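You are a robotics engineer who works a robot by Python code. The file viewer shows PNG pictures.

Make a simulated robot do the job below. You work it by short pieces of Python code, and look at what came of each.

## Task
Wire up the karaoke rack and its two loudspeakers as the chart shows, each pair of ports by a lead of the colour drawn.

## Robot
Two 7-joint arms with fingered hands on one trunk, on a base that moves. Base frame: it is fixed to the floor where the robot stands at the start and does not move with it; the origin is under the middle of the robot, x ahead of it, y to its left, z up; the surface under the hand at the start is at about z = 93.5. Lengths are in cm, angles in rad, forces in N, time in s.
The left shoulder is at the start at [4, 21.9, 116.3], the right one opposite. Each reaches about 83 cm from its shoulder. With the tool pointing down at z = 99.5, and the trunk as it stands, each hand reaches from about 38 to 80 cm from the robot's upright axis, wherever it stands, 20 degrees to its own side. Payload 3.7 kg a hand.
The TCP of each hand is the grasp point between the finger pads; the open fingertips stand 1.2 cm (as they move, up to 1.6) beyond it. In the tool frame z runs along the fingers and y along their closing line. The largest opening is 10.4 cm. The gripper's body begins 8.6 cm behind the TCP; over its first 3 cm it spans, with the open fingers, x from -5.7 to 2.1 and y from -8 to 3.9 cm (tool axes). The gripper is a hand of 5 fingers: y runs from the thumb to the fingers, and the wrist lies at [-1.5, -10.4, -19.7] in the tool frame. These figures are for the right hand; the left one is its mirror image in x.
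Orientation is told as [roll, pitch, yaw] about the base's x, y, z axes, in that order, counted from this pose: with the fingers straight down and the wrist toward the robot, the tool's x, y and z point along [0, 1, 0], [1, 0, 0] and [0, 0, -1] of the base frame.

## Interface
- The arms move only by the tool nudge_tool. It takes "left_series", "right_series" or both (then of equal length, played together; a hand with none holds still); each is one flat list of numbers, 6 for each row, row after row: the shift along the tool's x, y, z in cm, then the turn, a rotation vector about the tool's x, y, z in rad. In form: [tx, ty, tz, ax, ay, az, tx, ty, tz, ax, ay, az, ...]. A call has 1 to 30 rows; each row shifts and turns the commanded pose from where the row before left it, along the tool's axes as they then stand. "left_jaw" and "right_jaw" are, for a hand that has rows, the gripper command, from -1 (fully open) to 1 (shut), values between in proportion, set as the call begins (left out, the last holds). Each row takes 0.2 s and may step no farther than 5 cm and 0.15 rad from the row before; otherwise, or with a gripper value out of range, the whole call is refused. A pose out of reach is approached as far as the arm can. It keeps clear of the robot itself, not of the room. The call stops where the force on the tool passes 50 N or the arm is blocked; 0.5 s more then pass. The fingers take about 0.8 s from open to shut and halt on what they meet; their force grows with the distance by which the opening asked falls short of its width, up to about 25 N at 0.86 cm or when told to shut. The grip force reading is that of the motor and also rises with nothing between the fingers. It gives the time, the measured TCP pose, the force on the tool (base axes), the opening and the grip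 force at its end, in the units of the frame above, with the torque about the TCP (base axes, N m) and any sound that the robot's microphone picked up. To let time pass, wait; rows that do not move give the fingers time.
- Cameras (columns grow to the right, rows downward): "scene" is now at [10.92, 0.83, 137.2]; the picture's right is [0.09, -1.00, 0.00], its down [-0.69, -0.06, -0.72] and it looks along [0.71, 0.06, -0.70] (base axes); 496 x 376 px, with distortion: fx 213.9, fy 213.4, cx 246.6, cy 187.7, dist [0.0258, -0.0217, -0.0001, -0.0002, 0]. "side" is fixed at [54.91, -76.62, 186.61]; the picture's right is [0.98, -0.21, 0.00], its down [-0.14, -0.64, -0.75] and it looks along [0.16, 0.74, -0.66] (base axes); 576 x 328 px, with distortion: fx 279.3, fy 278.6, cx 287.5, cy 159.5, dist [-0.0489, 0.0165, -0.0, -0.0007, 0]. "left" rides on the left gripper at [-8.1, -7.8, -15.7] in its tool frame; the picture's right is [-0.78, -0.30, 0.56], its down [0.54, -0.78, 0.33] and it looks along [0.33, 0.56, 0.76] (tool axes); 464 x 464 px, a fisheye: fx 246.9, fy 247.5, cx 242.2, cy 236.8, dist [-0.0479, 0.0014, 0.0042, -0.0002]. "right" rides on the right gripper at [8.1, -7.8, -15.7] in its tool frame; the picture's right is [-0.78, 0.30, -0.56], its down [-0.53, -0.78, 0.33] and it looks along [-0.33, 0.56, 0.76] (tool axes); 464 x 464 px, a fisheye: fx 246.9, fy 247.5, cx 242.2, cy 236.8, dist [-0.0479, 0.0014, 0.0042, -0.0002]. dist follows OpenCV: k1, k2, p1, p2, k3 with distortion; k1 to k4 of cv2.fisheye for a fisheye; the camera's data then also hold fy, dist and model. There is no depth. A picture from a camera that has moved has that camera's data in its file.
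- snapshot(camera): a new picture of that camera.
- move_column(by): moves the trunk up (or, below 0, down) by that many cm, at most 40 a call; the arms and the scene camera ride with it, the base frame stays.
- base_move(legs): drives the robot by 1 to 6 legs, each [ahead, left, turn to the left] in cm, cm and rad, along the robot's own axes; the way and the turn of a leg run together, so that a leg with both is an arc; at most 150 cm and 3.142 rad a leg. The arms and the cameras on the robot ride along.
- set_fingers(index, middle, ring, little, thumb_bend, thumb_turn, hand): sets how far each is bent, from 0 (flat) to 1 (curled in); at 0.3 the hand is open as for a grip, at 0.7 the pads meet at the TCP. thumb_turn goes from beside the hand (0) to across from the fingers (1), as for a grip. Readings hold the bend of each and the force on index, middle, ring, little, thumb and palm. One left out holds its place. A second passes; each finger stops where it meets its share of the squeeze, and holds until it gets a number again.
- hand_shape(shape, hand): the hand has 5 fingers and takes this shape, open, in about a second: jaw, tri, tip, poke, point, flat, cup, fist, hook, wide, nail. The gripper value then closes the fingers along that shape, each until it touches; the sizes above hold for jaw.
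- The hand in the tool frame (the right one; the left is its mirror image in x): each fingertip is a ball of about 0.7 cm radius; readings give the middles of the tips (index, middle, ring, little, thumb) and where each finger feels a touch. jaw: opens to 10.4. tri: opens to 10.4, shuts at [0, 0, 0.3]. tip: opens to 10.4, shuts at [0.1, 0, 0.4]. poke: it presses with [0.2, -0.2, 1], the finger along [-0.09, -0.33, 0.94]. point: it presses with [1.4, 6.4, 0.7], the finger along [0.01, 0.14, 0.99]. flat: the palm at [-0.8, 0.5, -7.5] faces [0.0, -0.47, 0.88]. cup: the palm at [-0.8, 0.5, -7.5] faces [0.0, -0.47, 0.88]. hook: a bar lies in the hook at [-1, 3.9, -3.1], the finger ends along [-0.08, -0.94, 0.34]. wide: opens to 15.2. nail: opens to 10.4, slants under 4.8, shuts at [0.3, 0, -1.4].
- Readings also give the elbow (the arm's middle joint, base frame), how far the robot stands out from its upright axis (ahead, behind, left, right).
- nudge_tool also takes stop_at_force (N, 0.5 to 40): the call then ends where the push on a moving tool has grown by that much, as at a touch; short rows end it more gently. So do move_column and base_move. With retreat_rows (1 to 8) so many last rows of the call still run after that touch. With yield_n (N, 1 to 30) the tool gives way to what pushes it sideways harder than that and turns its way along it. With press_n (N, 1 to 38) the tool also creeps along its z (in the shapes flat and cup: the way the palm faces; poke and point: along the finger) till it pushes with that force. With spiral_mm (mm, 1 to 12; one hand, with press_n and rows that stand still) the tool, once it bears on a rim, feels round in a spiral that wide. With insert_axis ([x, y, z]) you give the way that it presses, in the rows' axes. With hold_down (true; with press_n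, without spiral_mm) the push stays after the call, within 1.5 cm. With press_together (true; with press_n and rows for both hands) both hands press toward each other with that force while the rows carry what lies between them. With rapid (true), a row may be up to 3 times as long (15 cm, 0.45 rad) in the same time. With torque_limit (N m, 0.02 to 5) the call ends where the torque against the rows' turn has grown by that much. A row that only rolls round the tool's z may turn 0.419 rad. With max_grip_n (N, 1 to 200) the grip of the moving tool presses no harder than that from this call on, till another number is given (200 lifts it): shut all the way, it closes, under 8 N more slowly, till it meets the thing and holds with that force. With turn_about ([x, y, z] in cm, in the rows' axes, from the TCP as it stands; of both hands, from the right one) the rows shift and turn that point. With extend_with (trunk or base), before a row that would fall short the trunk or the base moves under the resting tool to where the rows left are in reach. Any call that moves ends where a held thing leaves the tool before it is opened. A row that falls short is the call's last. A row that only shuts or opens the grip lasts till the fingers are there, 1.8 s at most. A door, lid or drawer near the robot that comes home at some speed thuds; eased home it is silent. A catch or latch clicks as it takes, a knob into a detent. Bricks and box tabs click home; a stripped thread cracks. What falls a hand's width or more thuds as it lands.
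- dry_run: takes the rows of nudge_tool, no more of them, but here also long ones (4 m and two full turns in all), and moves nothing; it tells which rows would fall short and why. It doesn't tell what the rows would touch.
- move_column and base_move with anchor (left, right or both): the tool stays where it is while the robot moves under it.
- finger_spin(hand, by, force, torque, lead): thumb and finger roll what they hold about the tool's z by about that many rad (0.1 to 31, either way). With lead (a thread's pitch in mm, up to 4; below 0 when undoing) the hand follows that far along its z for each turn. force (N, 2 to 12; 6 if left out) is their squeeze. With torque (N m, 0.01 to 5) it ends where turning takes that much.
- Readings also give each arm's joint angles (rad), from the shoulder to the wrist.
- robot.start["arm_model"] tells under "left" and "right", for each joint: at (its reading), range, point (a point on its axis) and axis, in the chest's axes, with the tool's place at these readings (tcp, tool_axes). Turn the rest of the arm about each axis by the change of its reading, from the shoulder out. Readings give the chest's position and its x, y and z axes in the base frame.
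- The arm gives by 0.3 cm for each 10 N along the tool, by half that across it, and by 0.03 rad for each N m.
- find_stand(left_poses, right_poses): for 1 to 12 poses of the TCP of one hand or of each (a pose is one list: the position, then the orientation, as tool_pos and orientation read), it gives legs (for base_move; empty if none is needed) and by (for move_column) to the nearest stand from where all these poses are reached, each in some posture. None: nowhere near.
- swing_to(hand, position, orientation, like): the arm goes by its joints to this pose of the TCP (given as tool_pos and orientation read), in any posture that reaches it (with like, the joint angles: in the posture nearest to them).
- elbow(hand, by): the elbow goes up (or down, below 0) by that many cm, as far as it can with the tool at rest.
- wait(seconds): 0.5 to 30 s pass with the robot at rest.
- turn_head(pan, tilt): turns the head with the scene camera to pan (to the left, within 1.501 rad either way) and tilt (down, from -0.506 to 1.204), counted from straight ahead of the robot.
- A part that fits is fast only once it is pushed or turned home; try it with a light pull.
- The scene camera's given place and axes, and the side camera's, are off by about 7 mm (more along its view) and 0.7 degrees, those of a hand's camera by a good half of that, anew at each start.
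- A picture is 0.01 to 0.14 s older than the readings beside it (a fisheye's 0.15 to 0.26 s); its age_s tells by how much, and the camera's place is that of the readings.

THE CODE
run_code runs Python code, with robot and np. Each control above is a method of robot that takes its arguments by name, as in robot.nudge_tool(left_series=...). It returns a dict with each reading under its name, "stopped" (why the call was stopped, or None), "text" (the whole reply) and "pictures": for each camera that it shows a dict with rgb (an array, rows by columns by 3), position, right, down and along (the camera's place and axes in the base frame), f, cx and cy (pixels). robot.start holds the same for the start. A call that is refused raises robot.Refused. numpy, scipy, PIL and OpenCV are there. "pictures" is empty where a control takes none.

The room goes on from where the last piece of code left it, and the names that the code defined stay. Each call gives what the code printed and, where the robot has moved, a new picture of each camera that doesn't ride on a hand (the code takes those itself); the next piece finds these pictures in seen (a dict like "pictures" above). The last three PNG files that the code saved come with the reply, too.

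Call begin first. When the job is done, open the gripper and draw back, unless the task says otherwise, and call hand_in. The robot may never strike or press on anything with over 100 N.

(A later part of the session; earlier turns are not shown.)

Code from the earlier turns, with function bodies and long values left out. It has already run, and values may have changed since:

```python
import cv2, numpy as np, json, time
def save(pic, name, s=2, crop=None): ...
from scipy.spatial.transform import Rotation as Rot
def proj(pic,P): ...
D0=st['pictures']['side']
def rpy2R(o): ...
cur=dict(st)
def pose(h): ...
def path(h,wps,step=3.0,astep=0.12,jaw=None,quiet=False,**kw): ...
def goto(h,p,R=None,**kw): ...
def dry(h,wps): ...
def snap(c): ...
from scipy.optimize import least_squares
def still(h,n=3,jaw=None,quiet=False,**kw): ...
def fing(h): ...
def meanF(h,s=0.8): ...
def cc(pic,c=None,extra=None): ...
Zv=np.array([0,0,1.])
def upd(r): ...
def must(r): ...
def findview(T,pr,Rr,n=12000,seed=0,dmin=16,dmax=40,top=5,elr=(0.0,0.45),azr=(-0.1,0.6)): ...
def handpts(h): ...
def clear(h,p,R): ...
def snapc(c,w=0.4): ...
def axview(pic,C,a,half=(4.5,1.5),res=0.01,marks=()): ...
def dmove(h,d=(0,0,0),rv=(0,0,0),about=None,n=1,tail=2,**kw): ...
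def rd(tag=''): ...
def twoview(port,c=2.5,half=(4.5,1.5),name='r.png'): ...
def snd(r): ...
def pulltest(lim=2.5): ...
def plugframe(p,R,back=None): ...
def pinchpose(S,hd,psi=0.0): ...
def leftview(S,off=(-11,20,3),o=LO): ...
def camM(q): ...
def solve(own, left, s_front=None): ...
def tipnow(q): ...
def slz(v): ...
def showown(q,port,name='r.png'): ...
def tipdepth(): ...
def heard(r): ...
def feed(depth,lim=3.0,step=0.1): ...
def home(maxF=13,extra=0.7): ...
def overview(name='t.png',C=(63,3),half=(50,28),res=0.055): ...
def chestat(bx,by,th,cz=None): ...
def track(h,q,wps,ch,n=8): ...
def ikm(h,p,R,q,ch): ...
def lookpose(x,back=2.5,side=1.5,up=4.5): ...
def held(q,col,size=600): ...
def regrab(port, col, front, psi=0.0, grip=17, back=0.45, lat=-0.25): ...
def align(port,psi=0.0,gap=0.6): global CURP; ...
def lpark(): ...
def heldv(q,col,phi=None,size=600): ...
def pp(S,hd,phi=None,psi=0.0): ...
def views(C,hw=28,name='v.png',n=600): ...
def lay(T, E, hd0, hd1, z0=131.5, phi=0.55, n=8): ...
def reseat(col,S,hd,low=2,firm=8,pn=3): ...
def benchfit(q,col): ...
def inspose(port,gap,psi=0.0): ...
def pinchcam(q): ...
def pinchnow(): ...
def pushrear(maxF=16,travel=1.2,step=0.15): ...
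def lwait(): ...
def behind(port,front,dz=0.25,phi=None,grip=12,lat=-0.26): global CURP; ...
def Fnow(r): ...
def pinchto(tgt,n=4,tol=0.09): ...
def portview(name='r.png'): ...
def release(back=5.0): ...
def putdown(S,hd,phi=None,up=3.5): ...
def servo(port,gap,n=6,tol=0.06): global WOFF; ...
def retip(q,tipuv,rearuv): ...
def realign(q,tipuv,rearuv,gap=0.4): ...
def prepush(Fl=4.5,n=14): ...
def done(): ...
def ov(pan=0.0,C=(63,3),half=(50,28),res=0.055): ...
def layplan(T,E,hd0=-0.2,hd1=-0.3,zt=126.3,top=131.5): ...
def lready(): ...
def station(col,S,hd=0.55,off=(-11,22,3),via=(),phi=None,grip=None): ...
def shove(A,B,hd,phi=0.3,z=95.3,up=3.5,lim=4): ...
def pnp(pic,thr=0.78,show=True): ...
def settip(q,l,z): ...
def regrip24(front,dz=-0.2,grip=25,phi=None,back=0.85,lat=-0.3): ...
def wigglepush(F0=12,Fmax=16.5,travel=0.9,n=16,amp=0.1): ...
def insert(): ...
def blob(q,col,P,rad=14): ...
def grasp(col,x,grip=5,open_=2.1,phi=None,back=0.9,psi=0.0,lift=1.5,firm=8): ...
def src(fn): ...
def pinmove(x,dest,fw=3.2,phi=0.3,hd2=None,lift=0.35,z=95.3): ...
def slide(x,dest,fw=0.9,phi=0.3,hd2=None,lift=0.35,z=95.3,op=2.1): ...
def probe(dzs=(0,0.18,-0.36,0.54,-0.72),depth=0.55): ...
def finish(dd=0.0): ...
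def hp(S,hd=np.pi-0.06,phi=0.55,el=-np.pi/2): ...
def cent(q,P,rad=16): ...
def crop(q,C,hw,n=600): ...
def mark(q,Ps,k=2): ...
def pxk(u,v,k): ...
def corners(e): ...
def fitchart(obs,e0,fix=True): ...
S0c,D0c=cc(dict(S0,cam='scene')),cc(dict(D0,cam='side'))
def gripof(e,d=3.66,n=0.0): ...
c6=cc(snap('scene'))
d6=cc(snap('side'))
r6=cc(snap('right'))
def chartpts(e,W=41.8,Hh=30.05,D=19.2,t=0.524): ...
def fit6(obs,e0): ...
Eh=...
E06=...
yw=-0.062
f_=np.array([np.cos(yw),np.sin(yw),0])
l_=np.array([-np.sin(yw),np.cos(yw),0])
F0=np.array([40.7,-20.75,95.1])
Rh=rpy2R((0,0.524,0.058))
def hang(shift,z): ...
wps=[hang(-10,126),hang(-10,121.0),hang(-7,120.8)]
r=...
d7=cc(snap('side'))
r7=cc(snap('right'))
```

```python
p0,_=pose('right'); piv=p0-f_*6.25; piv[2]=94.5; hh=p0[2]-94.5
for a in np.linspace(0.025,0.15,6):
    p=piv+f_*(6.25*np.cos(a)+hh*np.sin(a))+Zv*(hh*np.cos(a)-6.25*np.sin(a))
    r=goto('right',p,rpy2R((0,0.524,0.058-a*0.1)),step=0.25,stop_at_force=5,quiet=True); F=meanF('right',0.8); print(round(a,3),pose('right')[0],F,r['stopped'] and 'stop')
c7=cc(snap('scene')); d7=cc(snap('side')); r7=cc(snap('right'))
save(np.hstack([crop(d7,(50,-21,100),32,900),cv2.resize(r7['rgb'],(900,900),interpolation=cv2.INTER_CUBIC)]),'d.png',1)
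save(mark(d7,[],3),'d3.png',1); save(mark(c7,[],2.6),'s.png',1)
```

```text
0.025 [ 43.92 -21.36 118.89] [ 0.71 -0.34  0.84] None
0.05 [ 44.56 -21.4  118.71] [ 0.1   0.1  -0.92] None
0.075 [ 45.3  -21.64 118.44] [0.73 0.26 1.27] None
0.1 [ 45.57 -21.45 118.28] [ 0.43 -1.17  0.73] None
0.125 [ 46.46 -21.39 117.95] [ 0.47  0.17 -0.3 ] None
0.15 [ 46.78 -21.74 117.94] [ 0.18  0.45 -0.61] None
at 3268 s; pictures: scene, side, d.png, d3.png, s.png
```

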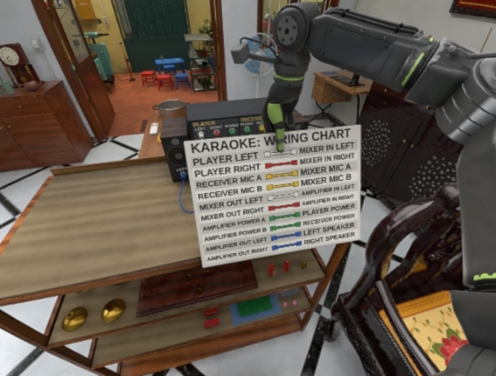

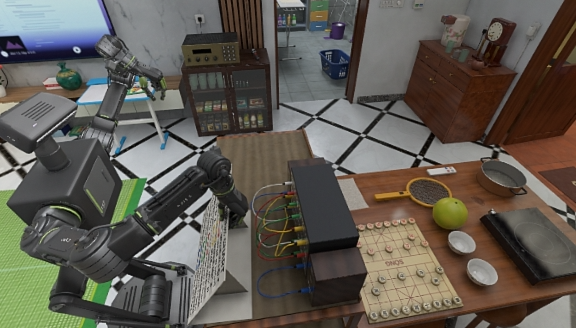

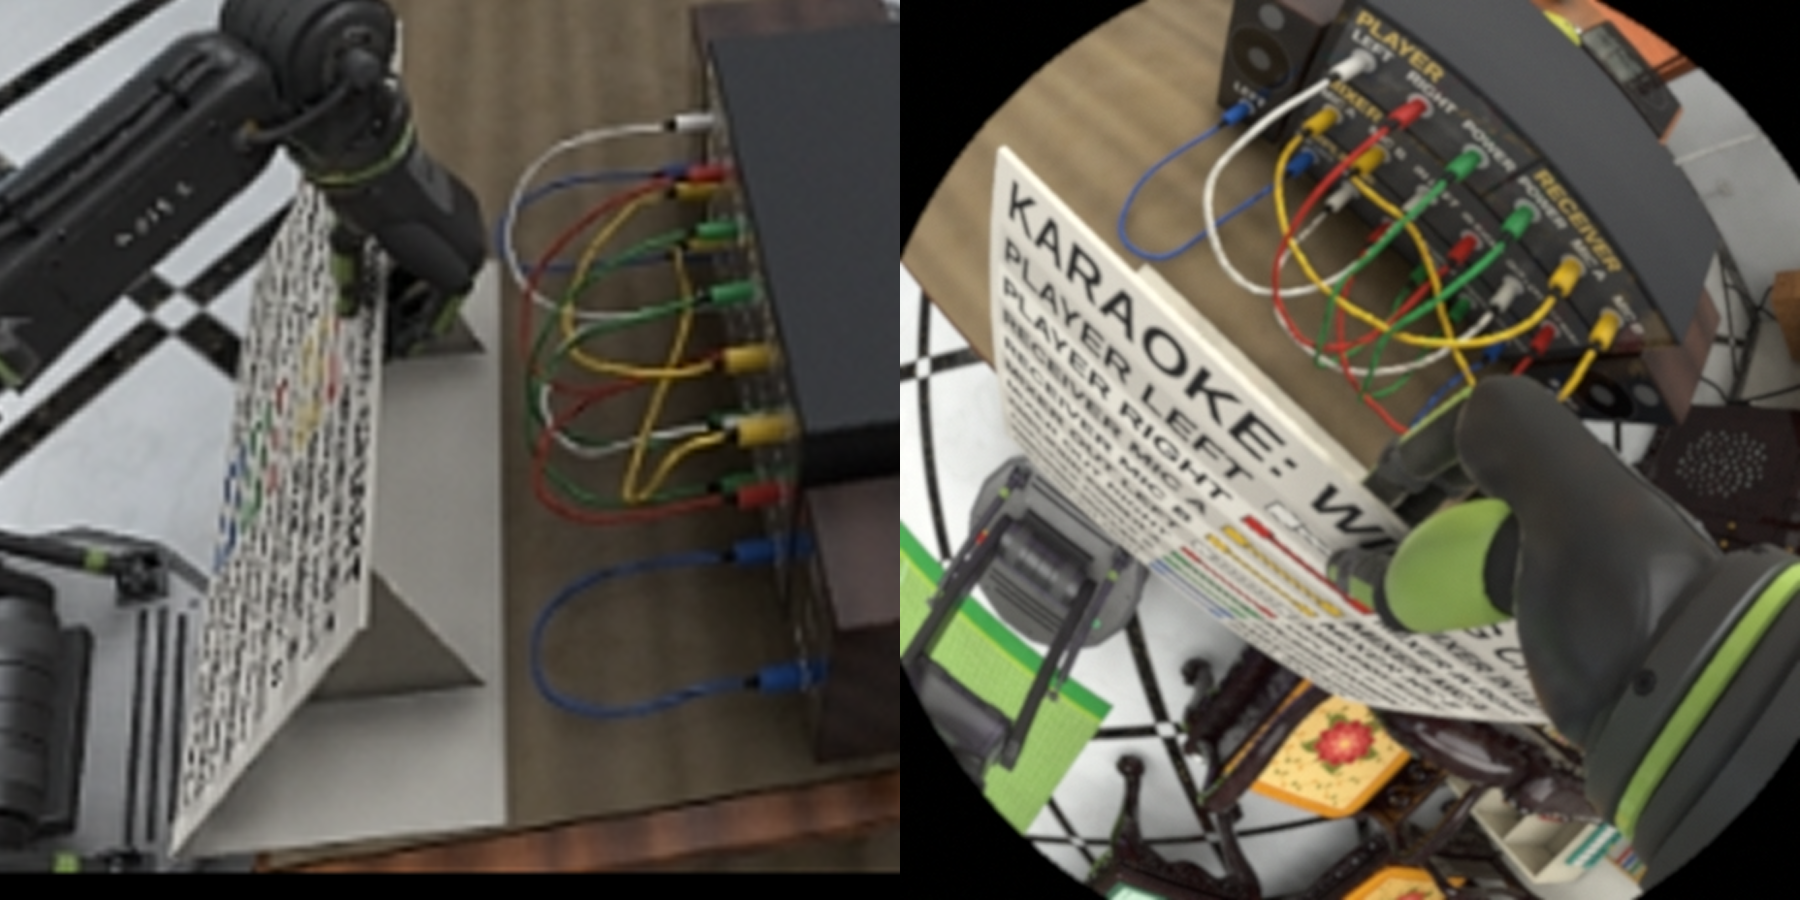

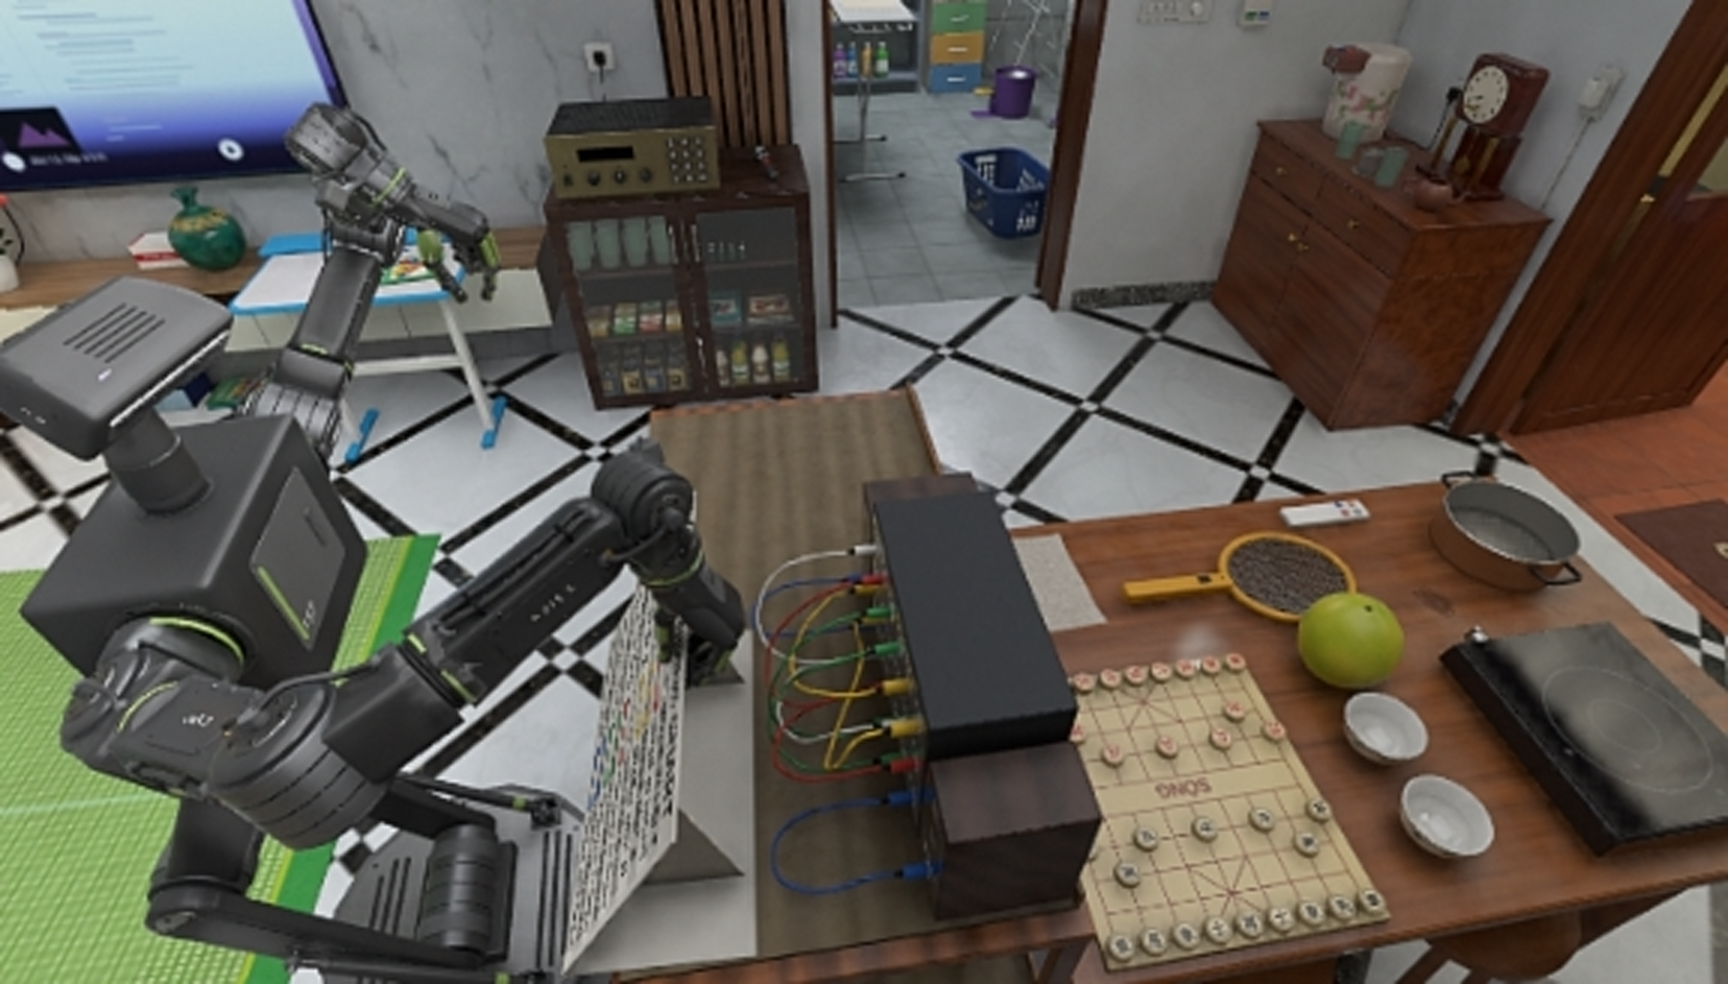

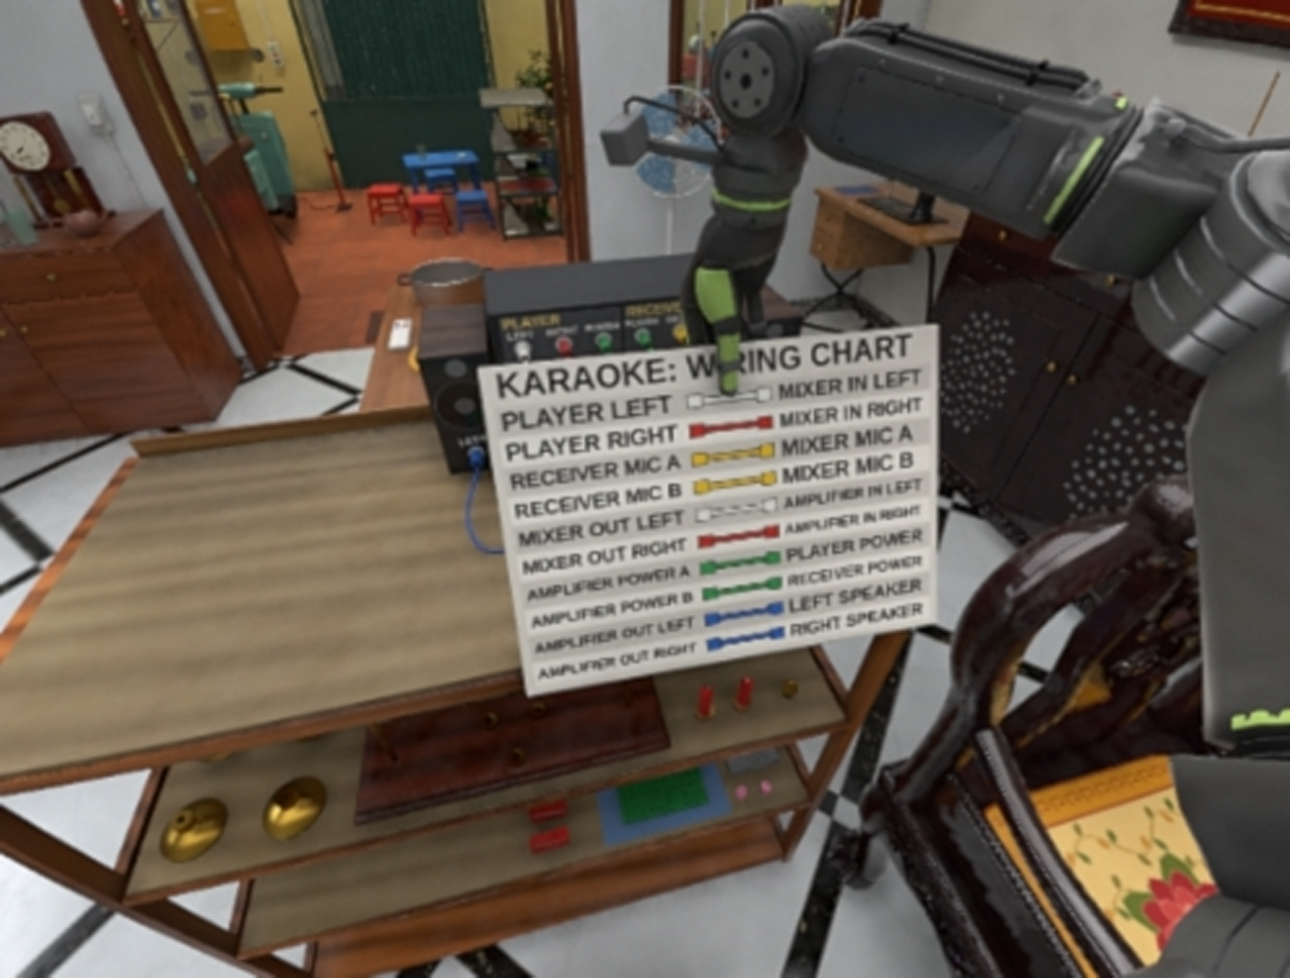

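```python
E1=fit6([(c7,2.6,'TL',477,367),(c7,2.6,'TR',939,324),(c7,2.6,'BL',528,696),(c7,2.6,'BR',936,623),(d7,3,'BR',563,974),(d7,3,'PR',756,955),(d7,3,'TR',673,838)],[48.5,-21.5,121,0,0,-0.12])
C1=chartpts(E1); C0=chartpts(E06); print('centre offset',C1['C']-C0['C'],'yaw',E1[5]-E06[5])
p0,R0=pose('right'); tgt=(C0['C']-2.0*f_-C1['C'])*[1,1,0]; dy=float(E06[5]-E1[5]); print(tgt,dy)
n=6
for i in range(1,n+1):
    r=goto('right',p0+tgt*i/n+Zv*0.03,Rot.from_rotvec([0,0,dy*min(1,2*i/n)]).as_matrix()@R0,step=0.2,astep=0.01,stop_at_force=6,quiet=True); F=meanF('right',0.6); print(pose('right')[0],F,cur['right_torque'],r['stopped'] and 'stop')
    if r['stopped'] or np.linalg.norm(F[:2])>4: break
c7=cc(snap('scene')); d7=cc(snap('side')); r7=cc(snap('right'))
save(np.hstack([crop(d7,(50,-21,100),32,900),cv2.resize(r7['rgb'],(900,900),interpolation=cv2.INTER_CUBIC)]),'d.png',1)
save(mark(d7,C0.values(),3),'d3.png',1); save(mark(c7,C0.values(),2.6),'s.png',1)
```

```text
chart [48.163, -21.876, 121.015, 0.001, -0.005, -0.092] res [1.3, 0.2, -1.0, 0.2, 0.9, -0.5, -0.3, -0.5, -0.3, -0.4, -0.9, -1.3, -0.6, -0.0]
centre offset [-7.37  0.05  0.04] yaw -0.026305392969399377
[ 5.37  0.07 -0.  ] 0.026305392969399377
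[ 47.62 -21.75 117.88] [-0.55 -0.05 -0.57] [0.0, 0.05, -0.01] None
[ 48.59 -21.61 117.97] [ 0.13  0.36 -1.08] [0.06, 0.01, 0.05] None
[ 49.53 -21.72 117.86] [-0.47 -0.38 -2.06] [0.07, -0.01, 0.05] None
[ 50.31 -21.69 118.03] [-0.26  0.53 -2.46] [0.06, 0.04, 0.0] None
[ 51.37 -21.62 117.93] [-0.27 -0.08 -2.28] [0.05, 0.04, -0.01] None
[ 52.13 -21.87 117.98] [ 0.21 -0.02 -2.61] [0.1, -0.01, 0.03] None
at 3280 s; pictures: scene, side, d.png, d3.png, s.png
```

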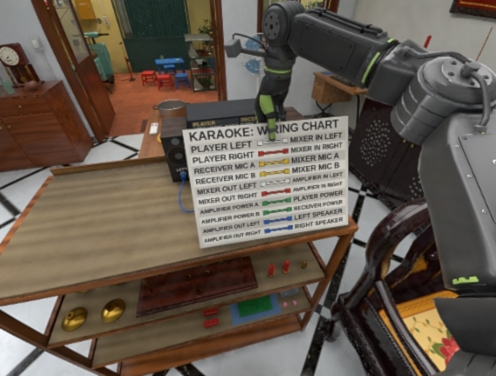

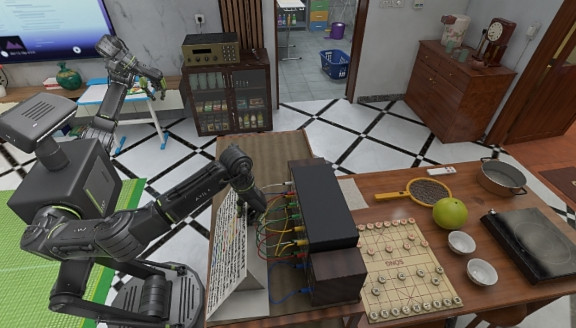

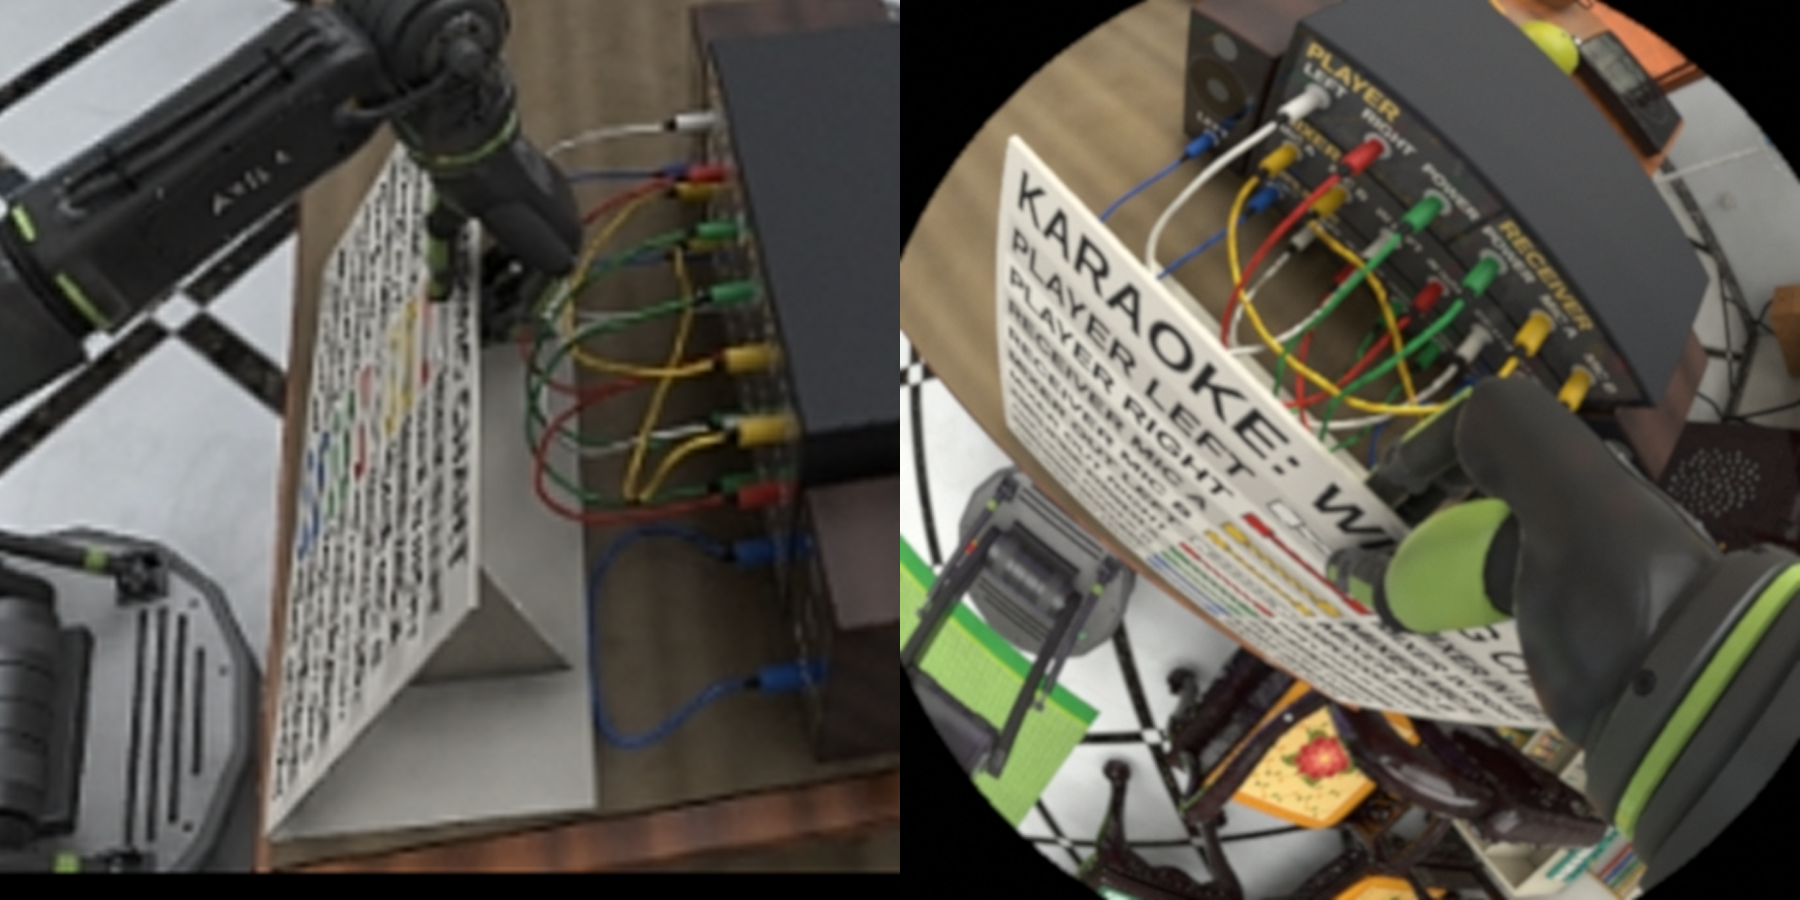

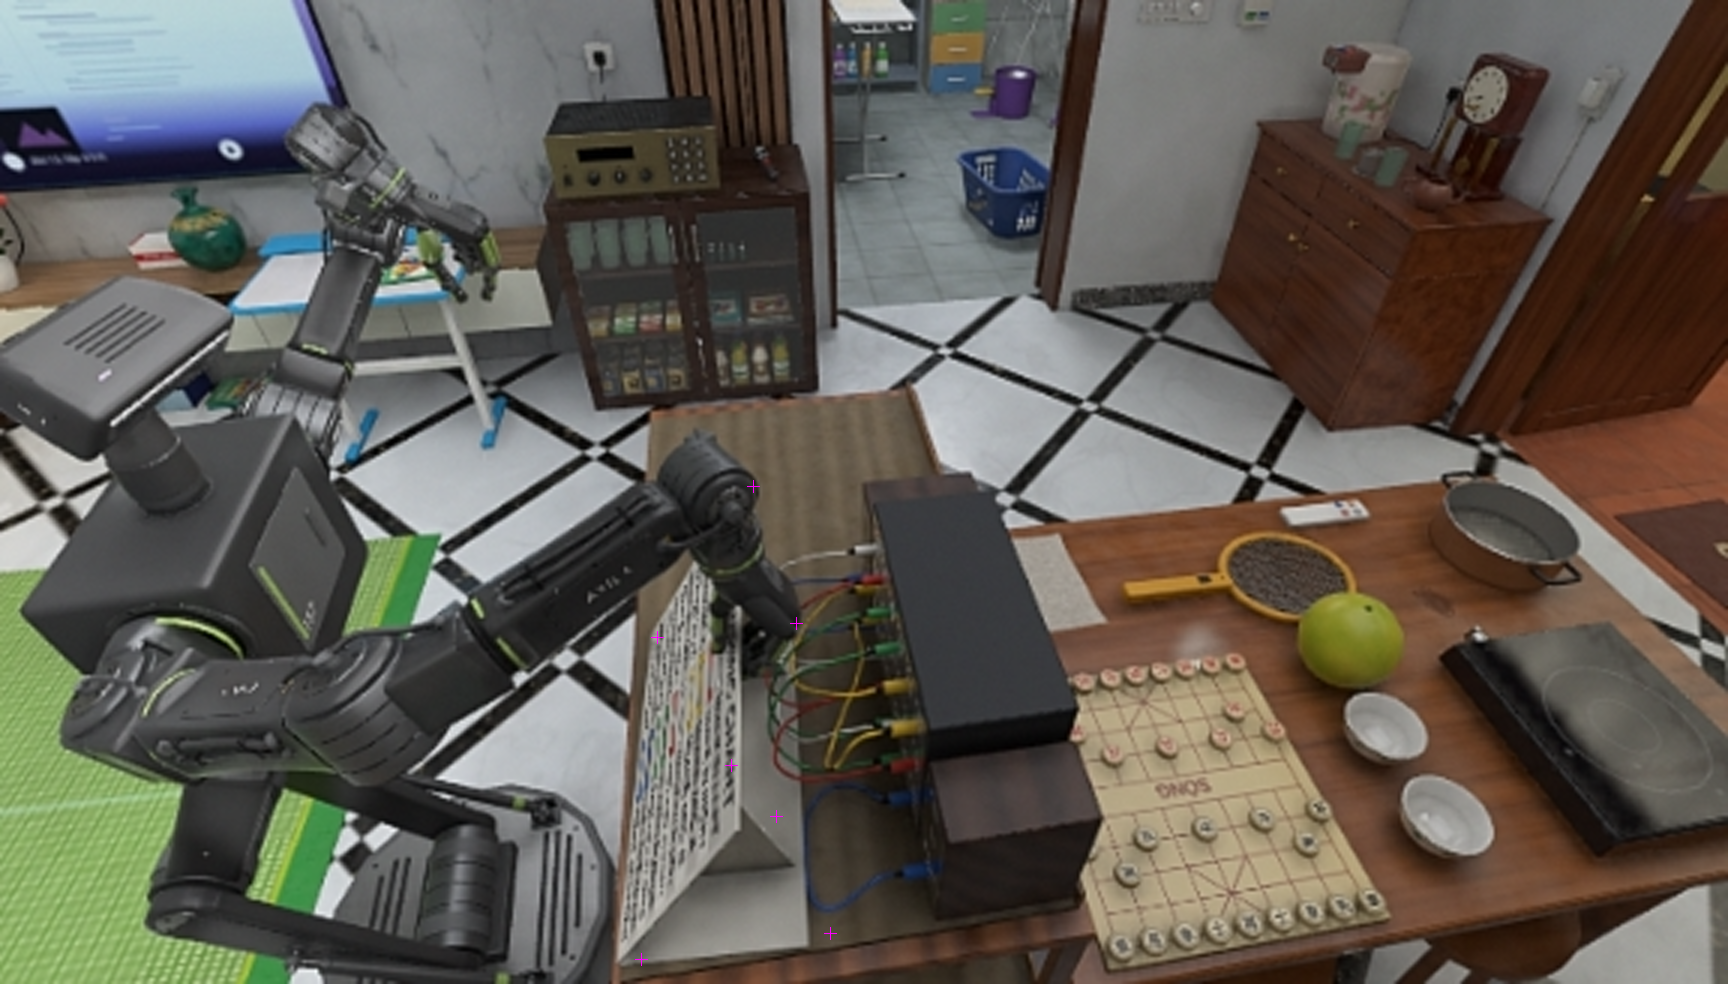

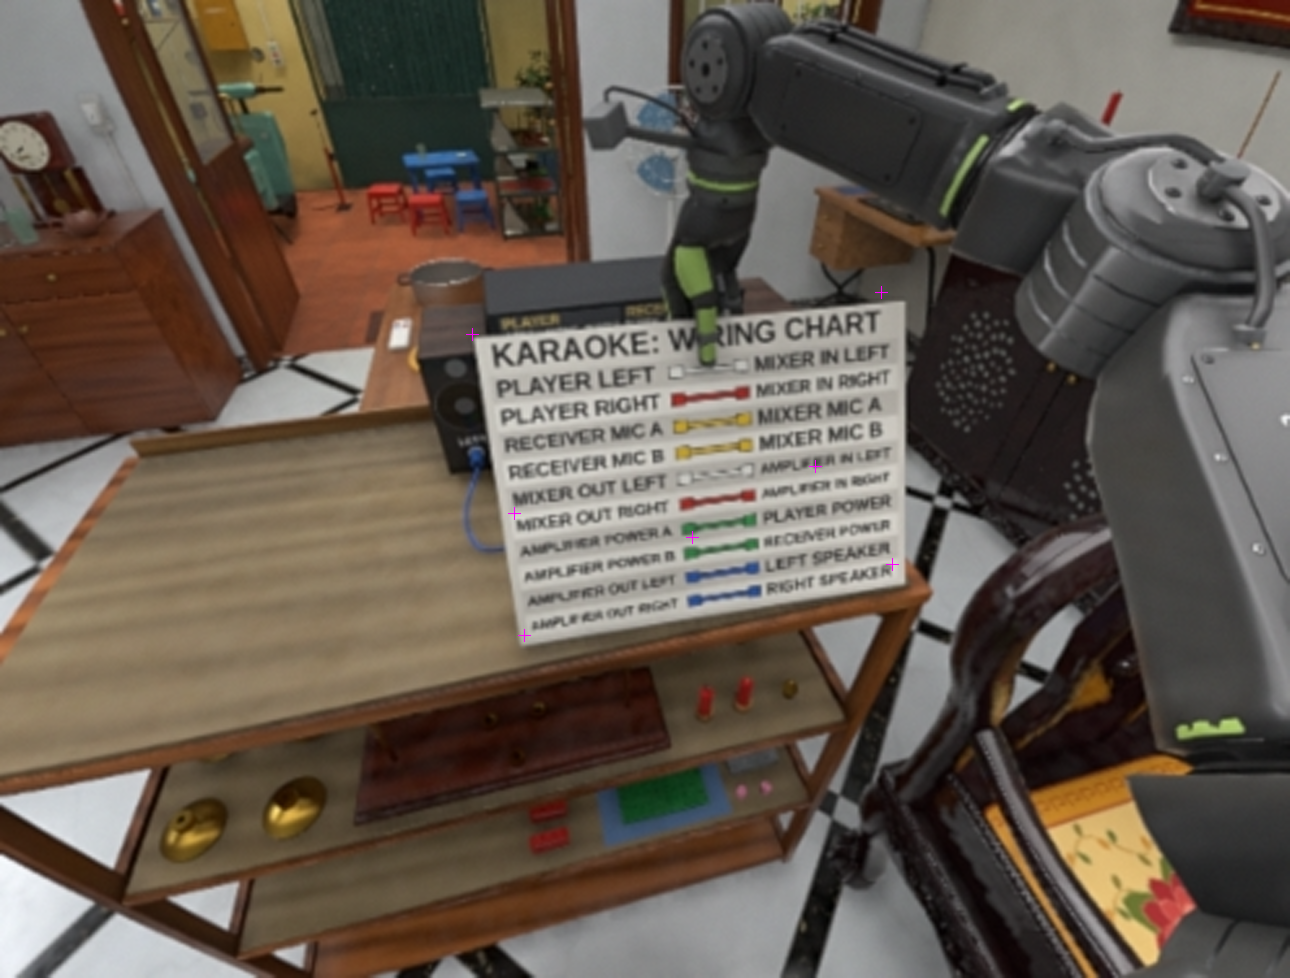

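```python
for i in range(5):
    dmove('right',d=-0.1*Zv,n=1,tail=1,stop_at_force=4); F=meanF('right',0.8); print(pose('right')[0],F)
    if F[2]>-0.6: break
still('right',4,jaw=1,max_grip_n=3); print(meanF('right'))
still('right',5,jaw=0.8); print(meanF('right'))
still('right',5,jaw=0.3); print(meanF('right')); fing('right')
p,R=pose('right'); must(goto('right',p-R[:,2]*7,R,step=0.8,stop_at_force=3))
p,R=pose('right'); must(goto('right',p+[-3,0,4],R,step=1.0,jaw=-1))
upd(robot.wait(seconds=1.5))
c8=cc(snap('scene')); d8=cc(snap('side')); r8=cc(snap('right'))
save(mark(d8,C0.values(),3),'d3.png',1); save(mark(c8,C0.values(),2.6),'s.png',1); save(mark(r8,[],2),'l.png',1)
```

```text
[ 52.12 -21.88 117.91] [ 0.25  0.08 -1.82]
[ 52.08 -21.84 117.83] [ 0.27 -0.31  0.09]
right p [ 52.12 -21.85 117.84] o [-0.012, 0.521, 0.056] F [-0.2, -1.5, 0.0] w 0.08 g 3.2 el [25.98, -34.46, 133.29] stop None
[-0.07 -0.45  0.66]
right p [ 52.04 -21.73 117.75] o [-0.003, 0.52, 0.061] F [-0.3, -0.2, -0.2] w 1.19 g 0.0 el [26.36, -34.38, 133.34] stop None
[ 0.25  0.21 -0.01]
right p [ 52.04 -21.72 117.75] o [-0.003, 0.52, 0.061] F [-0.1, 0.5, 0.3] w 3.66 g 0.1 el [26.36, -34.38, 133.34] stop None
[-0.25 -0.1   0.22]
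  ff [0.0, 0.0, 0.0, 0.0, 0.0, 0.0] tips [[0.63, 2.5, 0.4], [-1.05, 2.51, 0.33], [-2.73, 2.44, 0.03], [-4.19, 2.81, -1.2], [-0.02, -2.53, 0.24]] bend [0.56, 0.56, 0.56, 0.56, 0.55, 1.0] T [-0.02, 0.01, -0.01]
right p [ 55.26 -21.72 123.22] o [-0.003, 0.522, 0.061] F [-0.8, 0.0, -0.1] w 3.66 g 0.1 el [28.89, -22.39, 133.9] stop None
right p [ 52.12 -21.48 127.17] o [-0.003, 0.52, 0.061] F [0.4, -0.5, 1.2] w 10.3 g 0.0 el [26.47, -28.32, 137.13] stop None
at 3296 s; pictures: scene, side, d3.png, s.png, l.png
```

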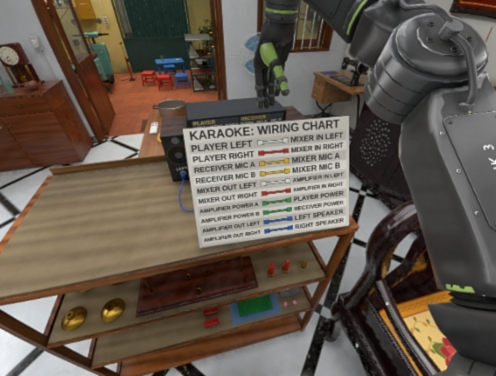

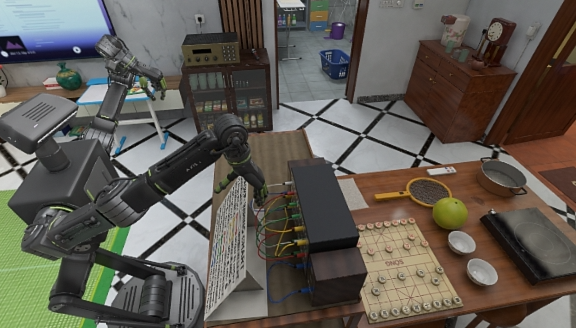

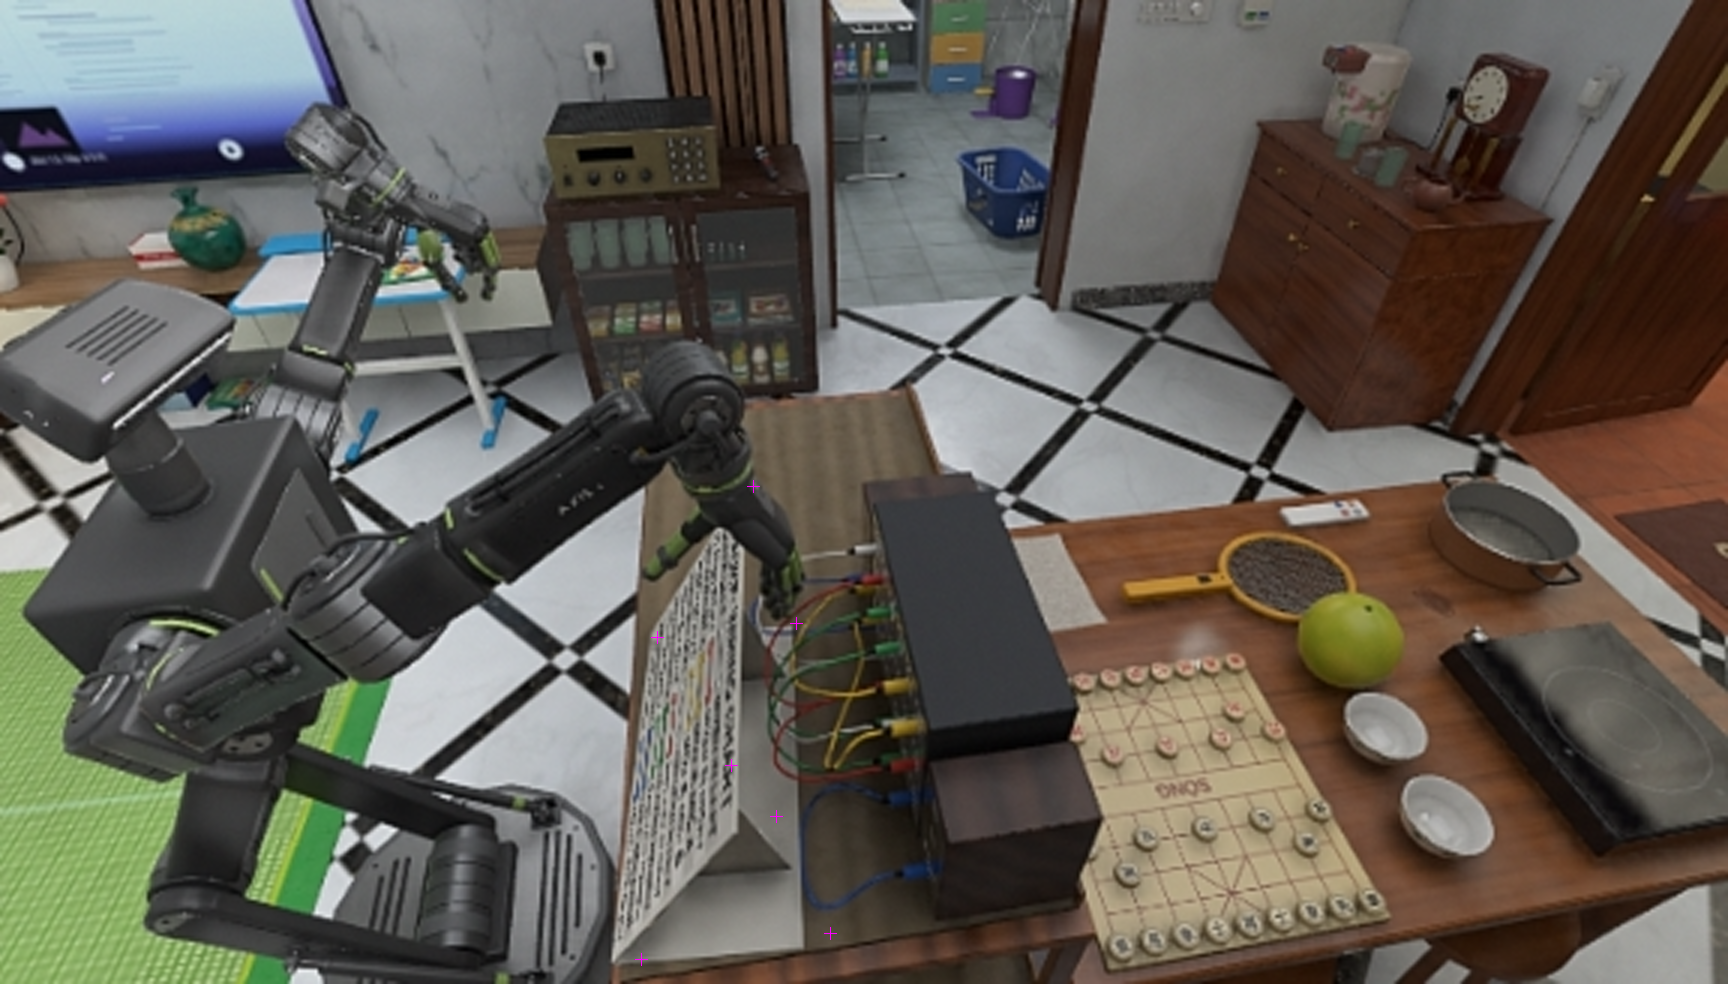

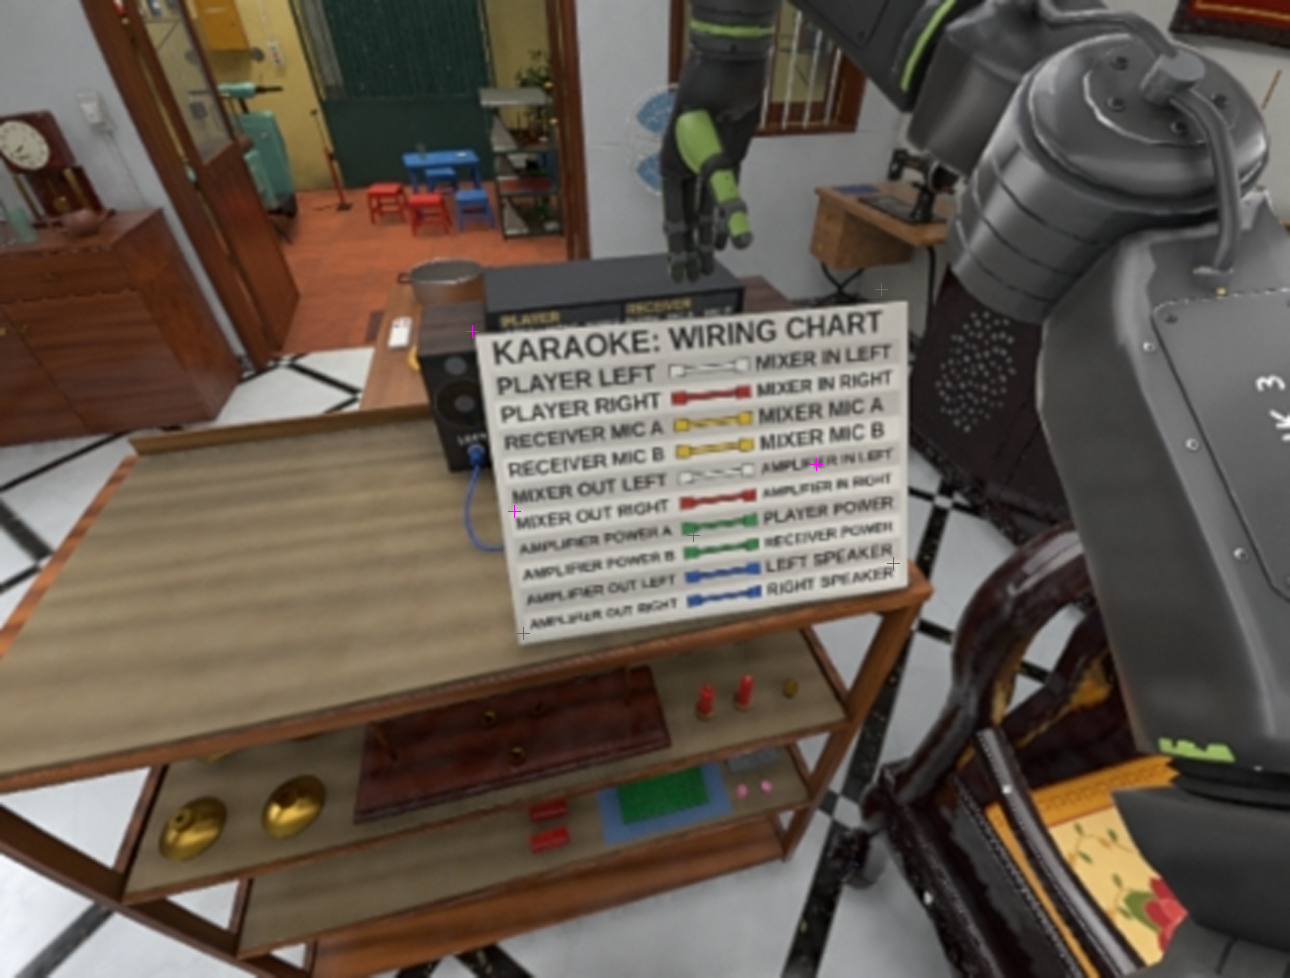

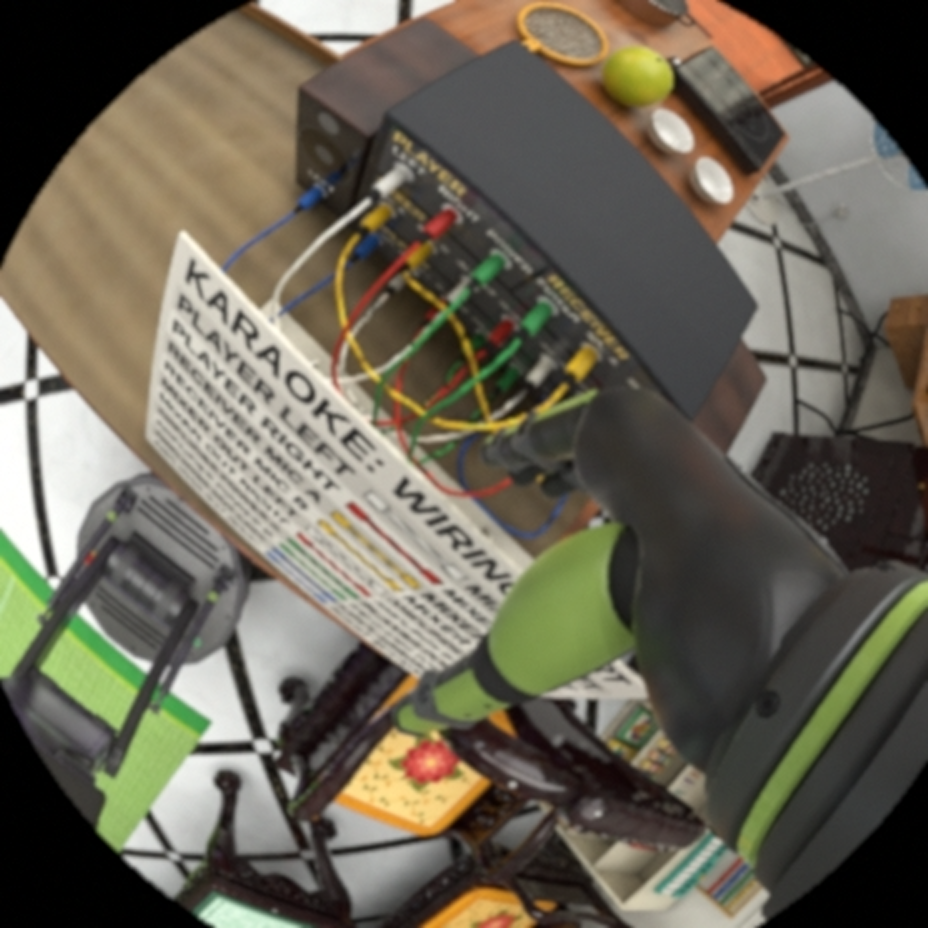

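```python
E2=fit6([(c8,2.6,'TL',475,336),(c8,2.6,'TR',907,302),(c8,2.6,'BL',521,645),(c8,2.6,'BR',907,586),(d8,3,'BR',613,964),(d8,3,'PR',803,949),(d8,3,'TR',738,831)],[53.5,-21.5,121,0,0,-0.1])
C2=chartpts(E2); print({k:np.round(np.linalg.norm(C2[k]-C0[k]),1) for k in C2},'turn deg',np.degrees(E2[5]-E06[5]))
must(goto('right',(36,-24,128),rpy2R((0,0.2,0)),step=2.0))
lp,lR=leftview(np.array([64,-8,104]),off=(-3,26,8)); print(clear('left',lp,lR),lp)
r=dry('left',[((45,32,124),rpy2R((0.2,-0.6,-1.3))),(lp+[-3,8,6],lR),(lp,lR)])
ims=[]
d9=cc(snap('side'))
a_=cv2.resize(D0['rgb'][140:328,190:400],None,fx=4,fy=4,interpolation=cv2.INTER_CUBIC); b_=cv2.resize(d9['rgb'][140:328,190:400],None,fx=4,fy=4,interpolation=cv2.INTER_CUBIC)
save(np.hstack([a_,b_]),'cmp.png',1)
```

```text
chart [53.682, -22.175, 120.783, 0.001, 0.007, -0.107] res [1.7, 0.2, -1.0, 0.2, 0.9, -0.4, -0.3, -0.4, -0.3, -0.3, -0.5, -1.4, -0.6, -0.3]
{'TL': np.float64(1.7), 'TR': np.float64(3.3), 'BL': np.float64(1.3), 'BR': np.float64(3.0), 'PL': np.float64(1.5), 'PR': np.float64(3.1), 'C': np.float64(2.2)} turn deg -2.3867878492591625
right p [ 36.   -24.21 128.1 ] o [0.003, 0.203, 0.001] F [0.3, -0.5, 0.4] w 10.3 g 0.0 el [12.93, -46.21, 136.67] stop None
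(-2.4, 10.8) [ 75.91   6.27 108.38]
left hand would fall short: row 2, 3 (row 2: the arm is stretched; short by 6.9 cm and 0.052 rad; no clear posture reaches the last pose from here; it does with the base 20.0 cm ahead and 0.0 to the left; with extend_with the robot looks for a place from which the rows are in reach)
left fingertips at the last pose, as now bent (base frame): [[76.3, 5.1, 109.3], [74.7, 9.8, 111.8], [75.8, 11.0, 112.6], [76.4, 11.9, 113.3], [76.0, 7.5, 107.3]]
at 3299 s; pictures: scene, side, cmp.png
```

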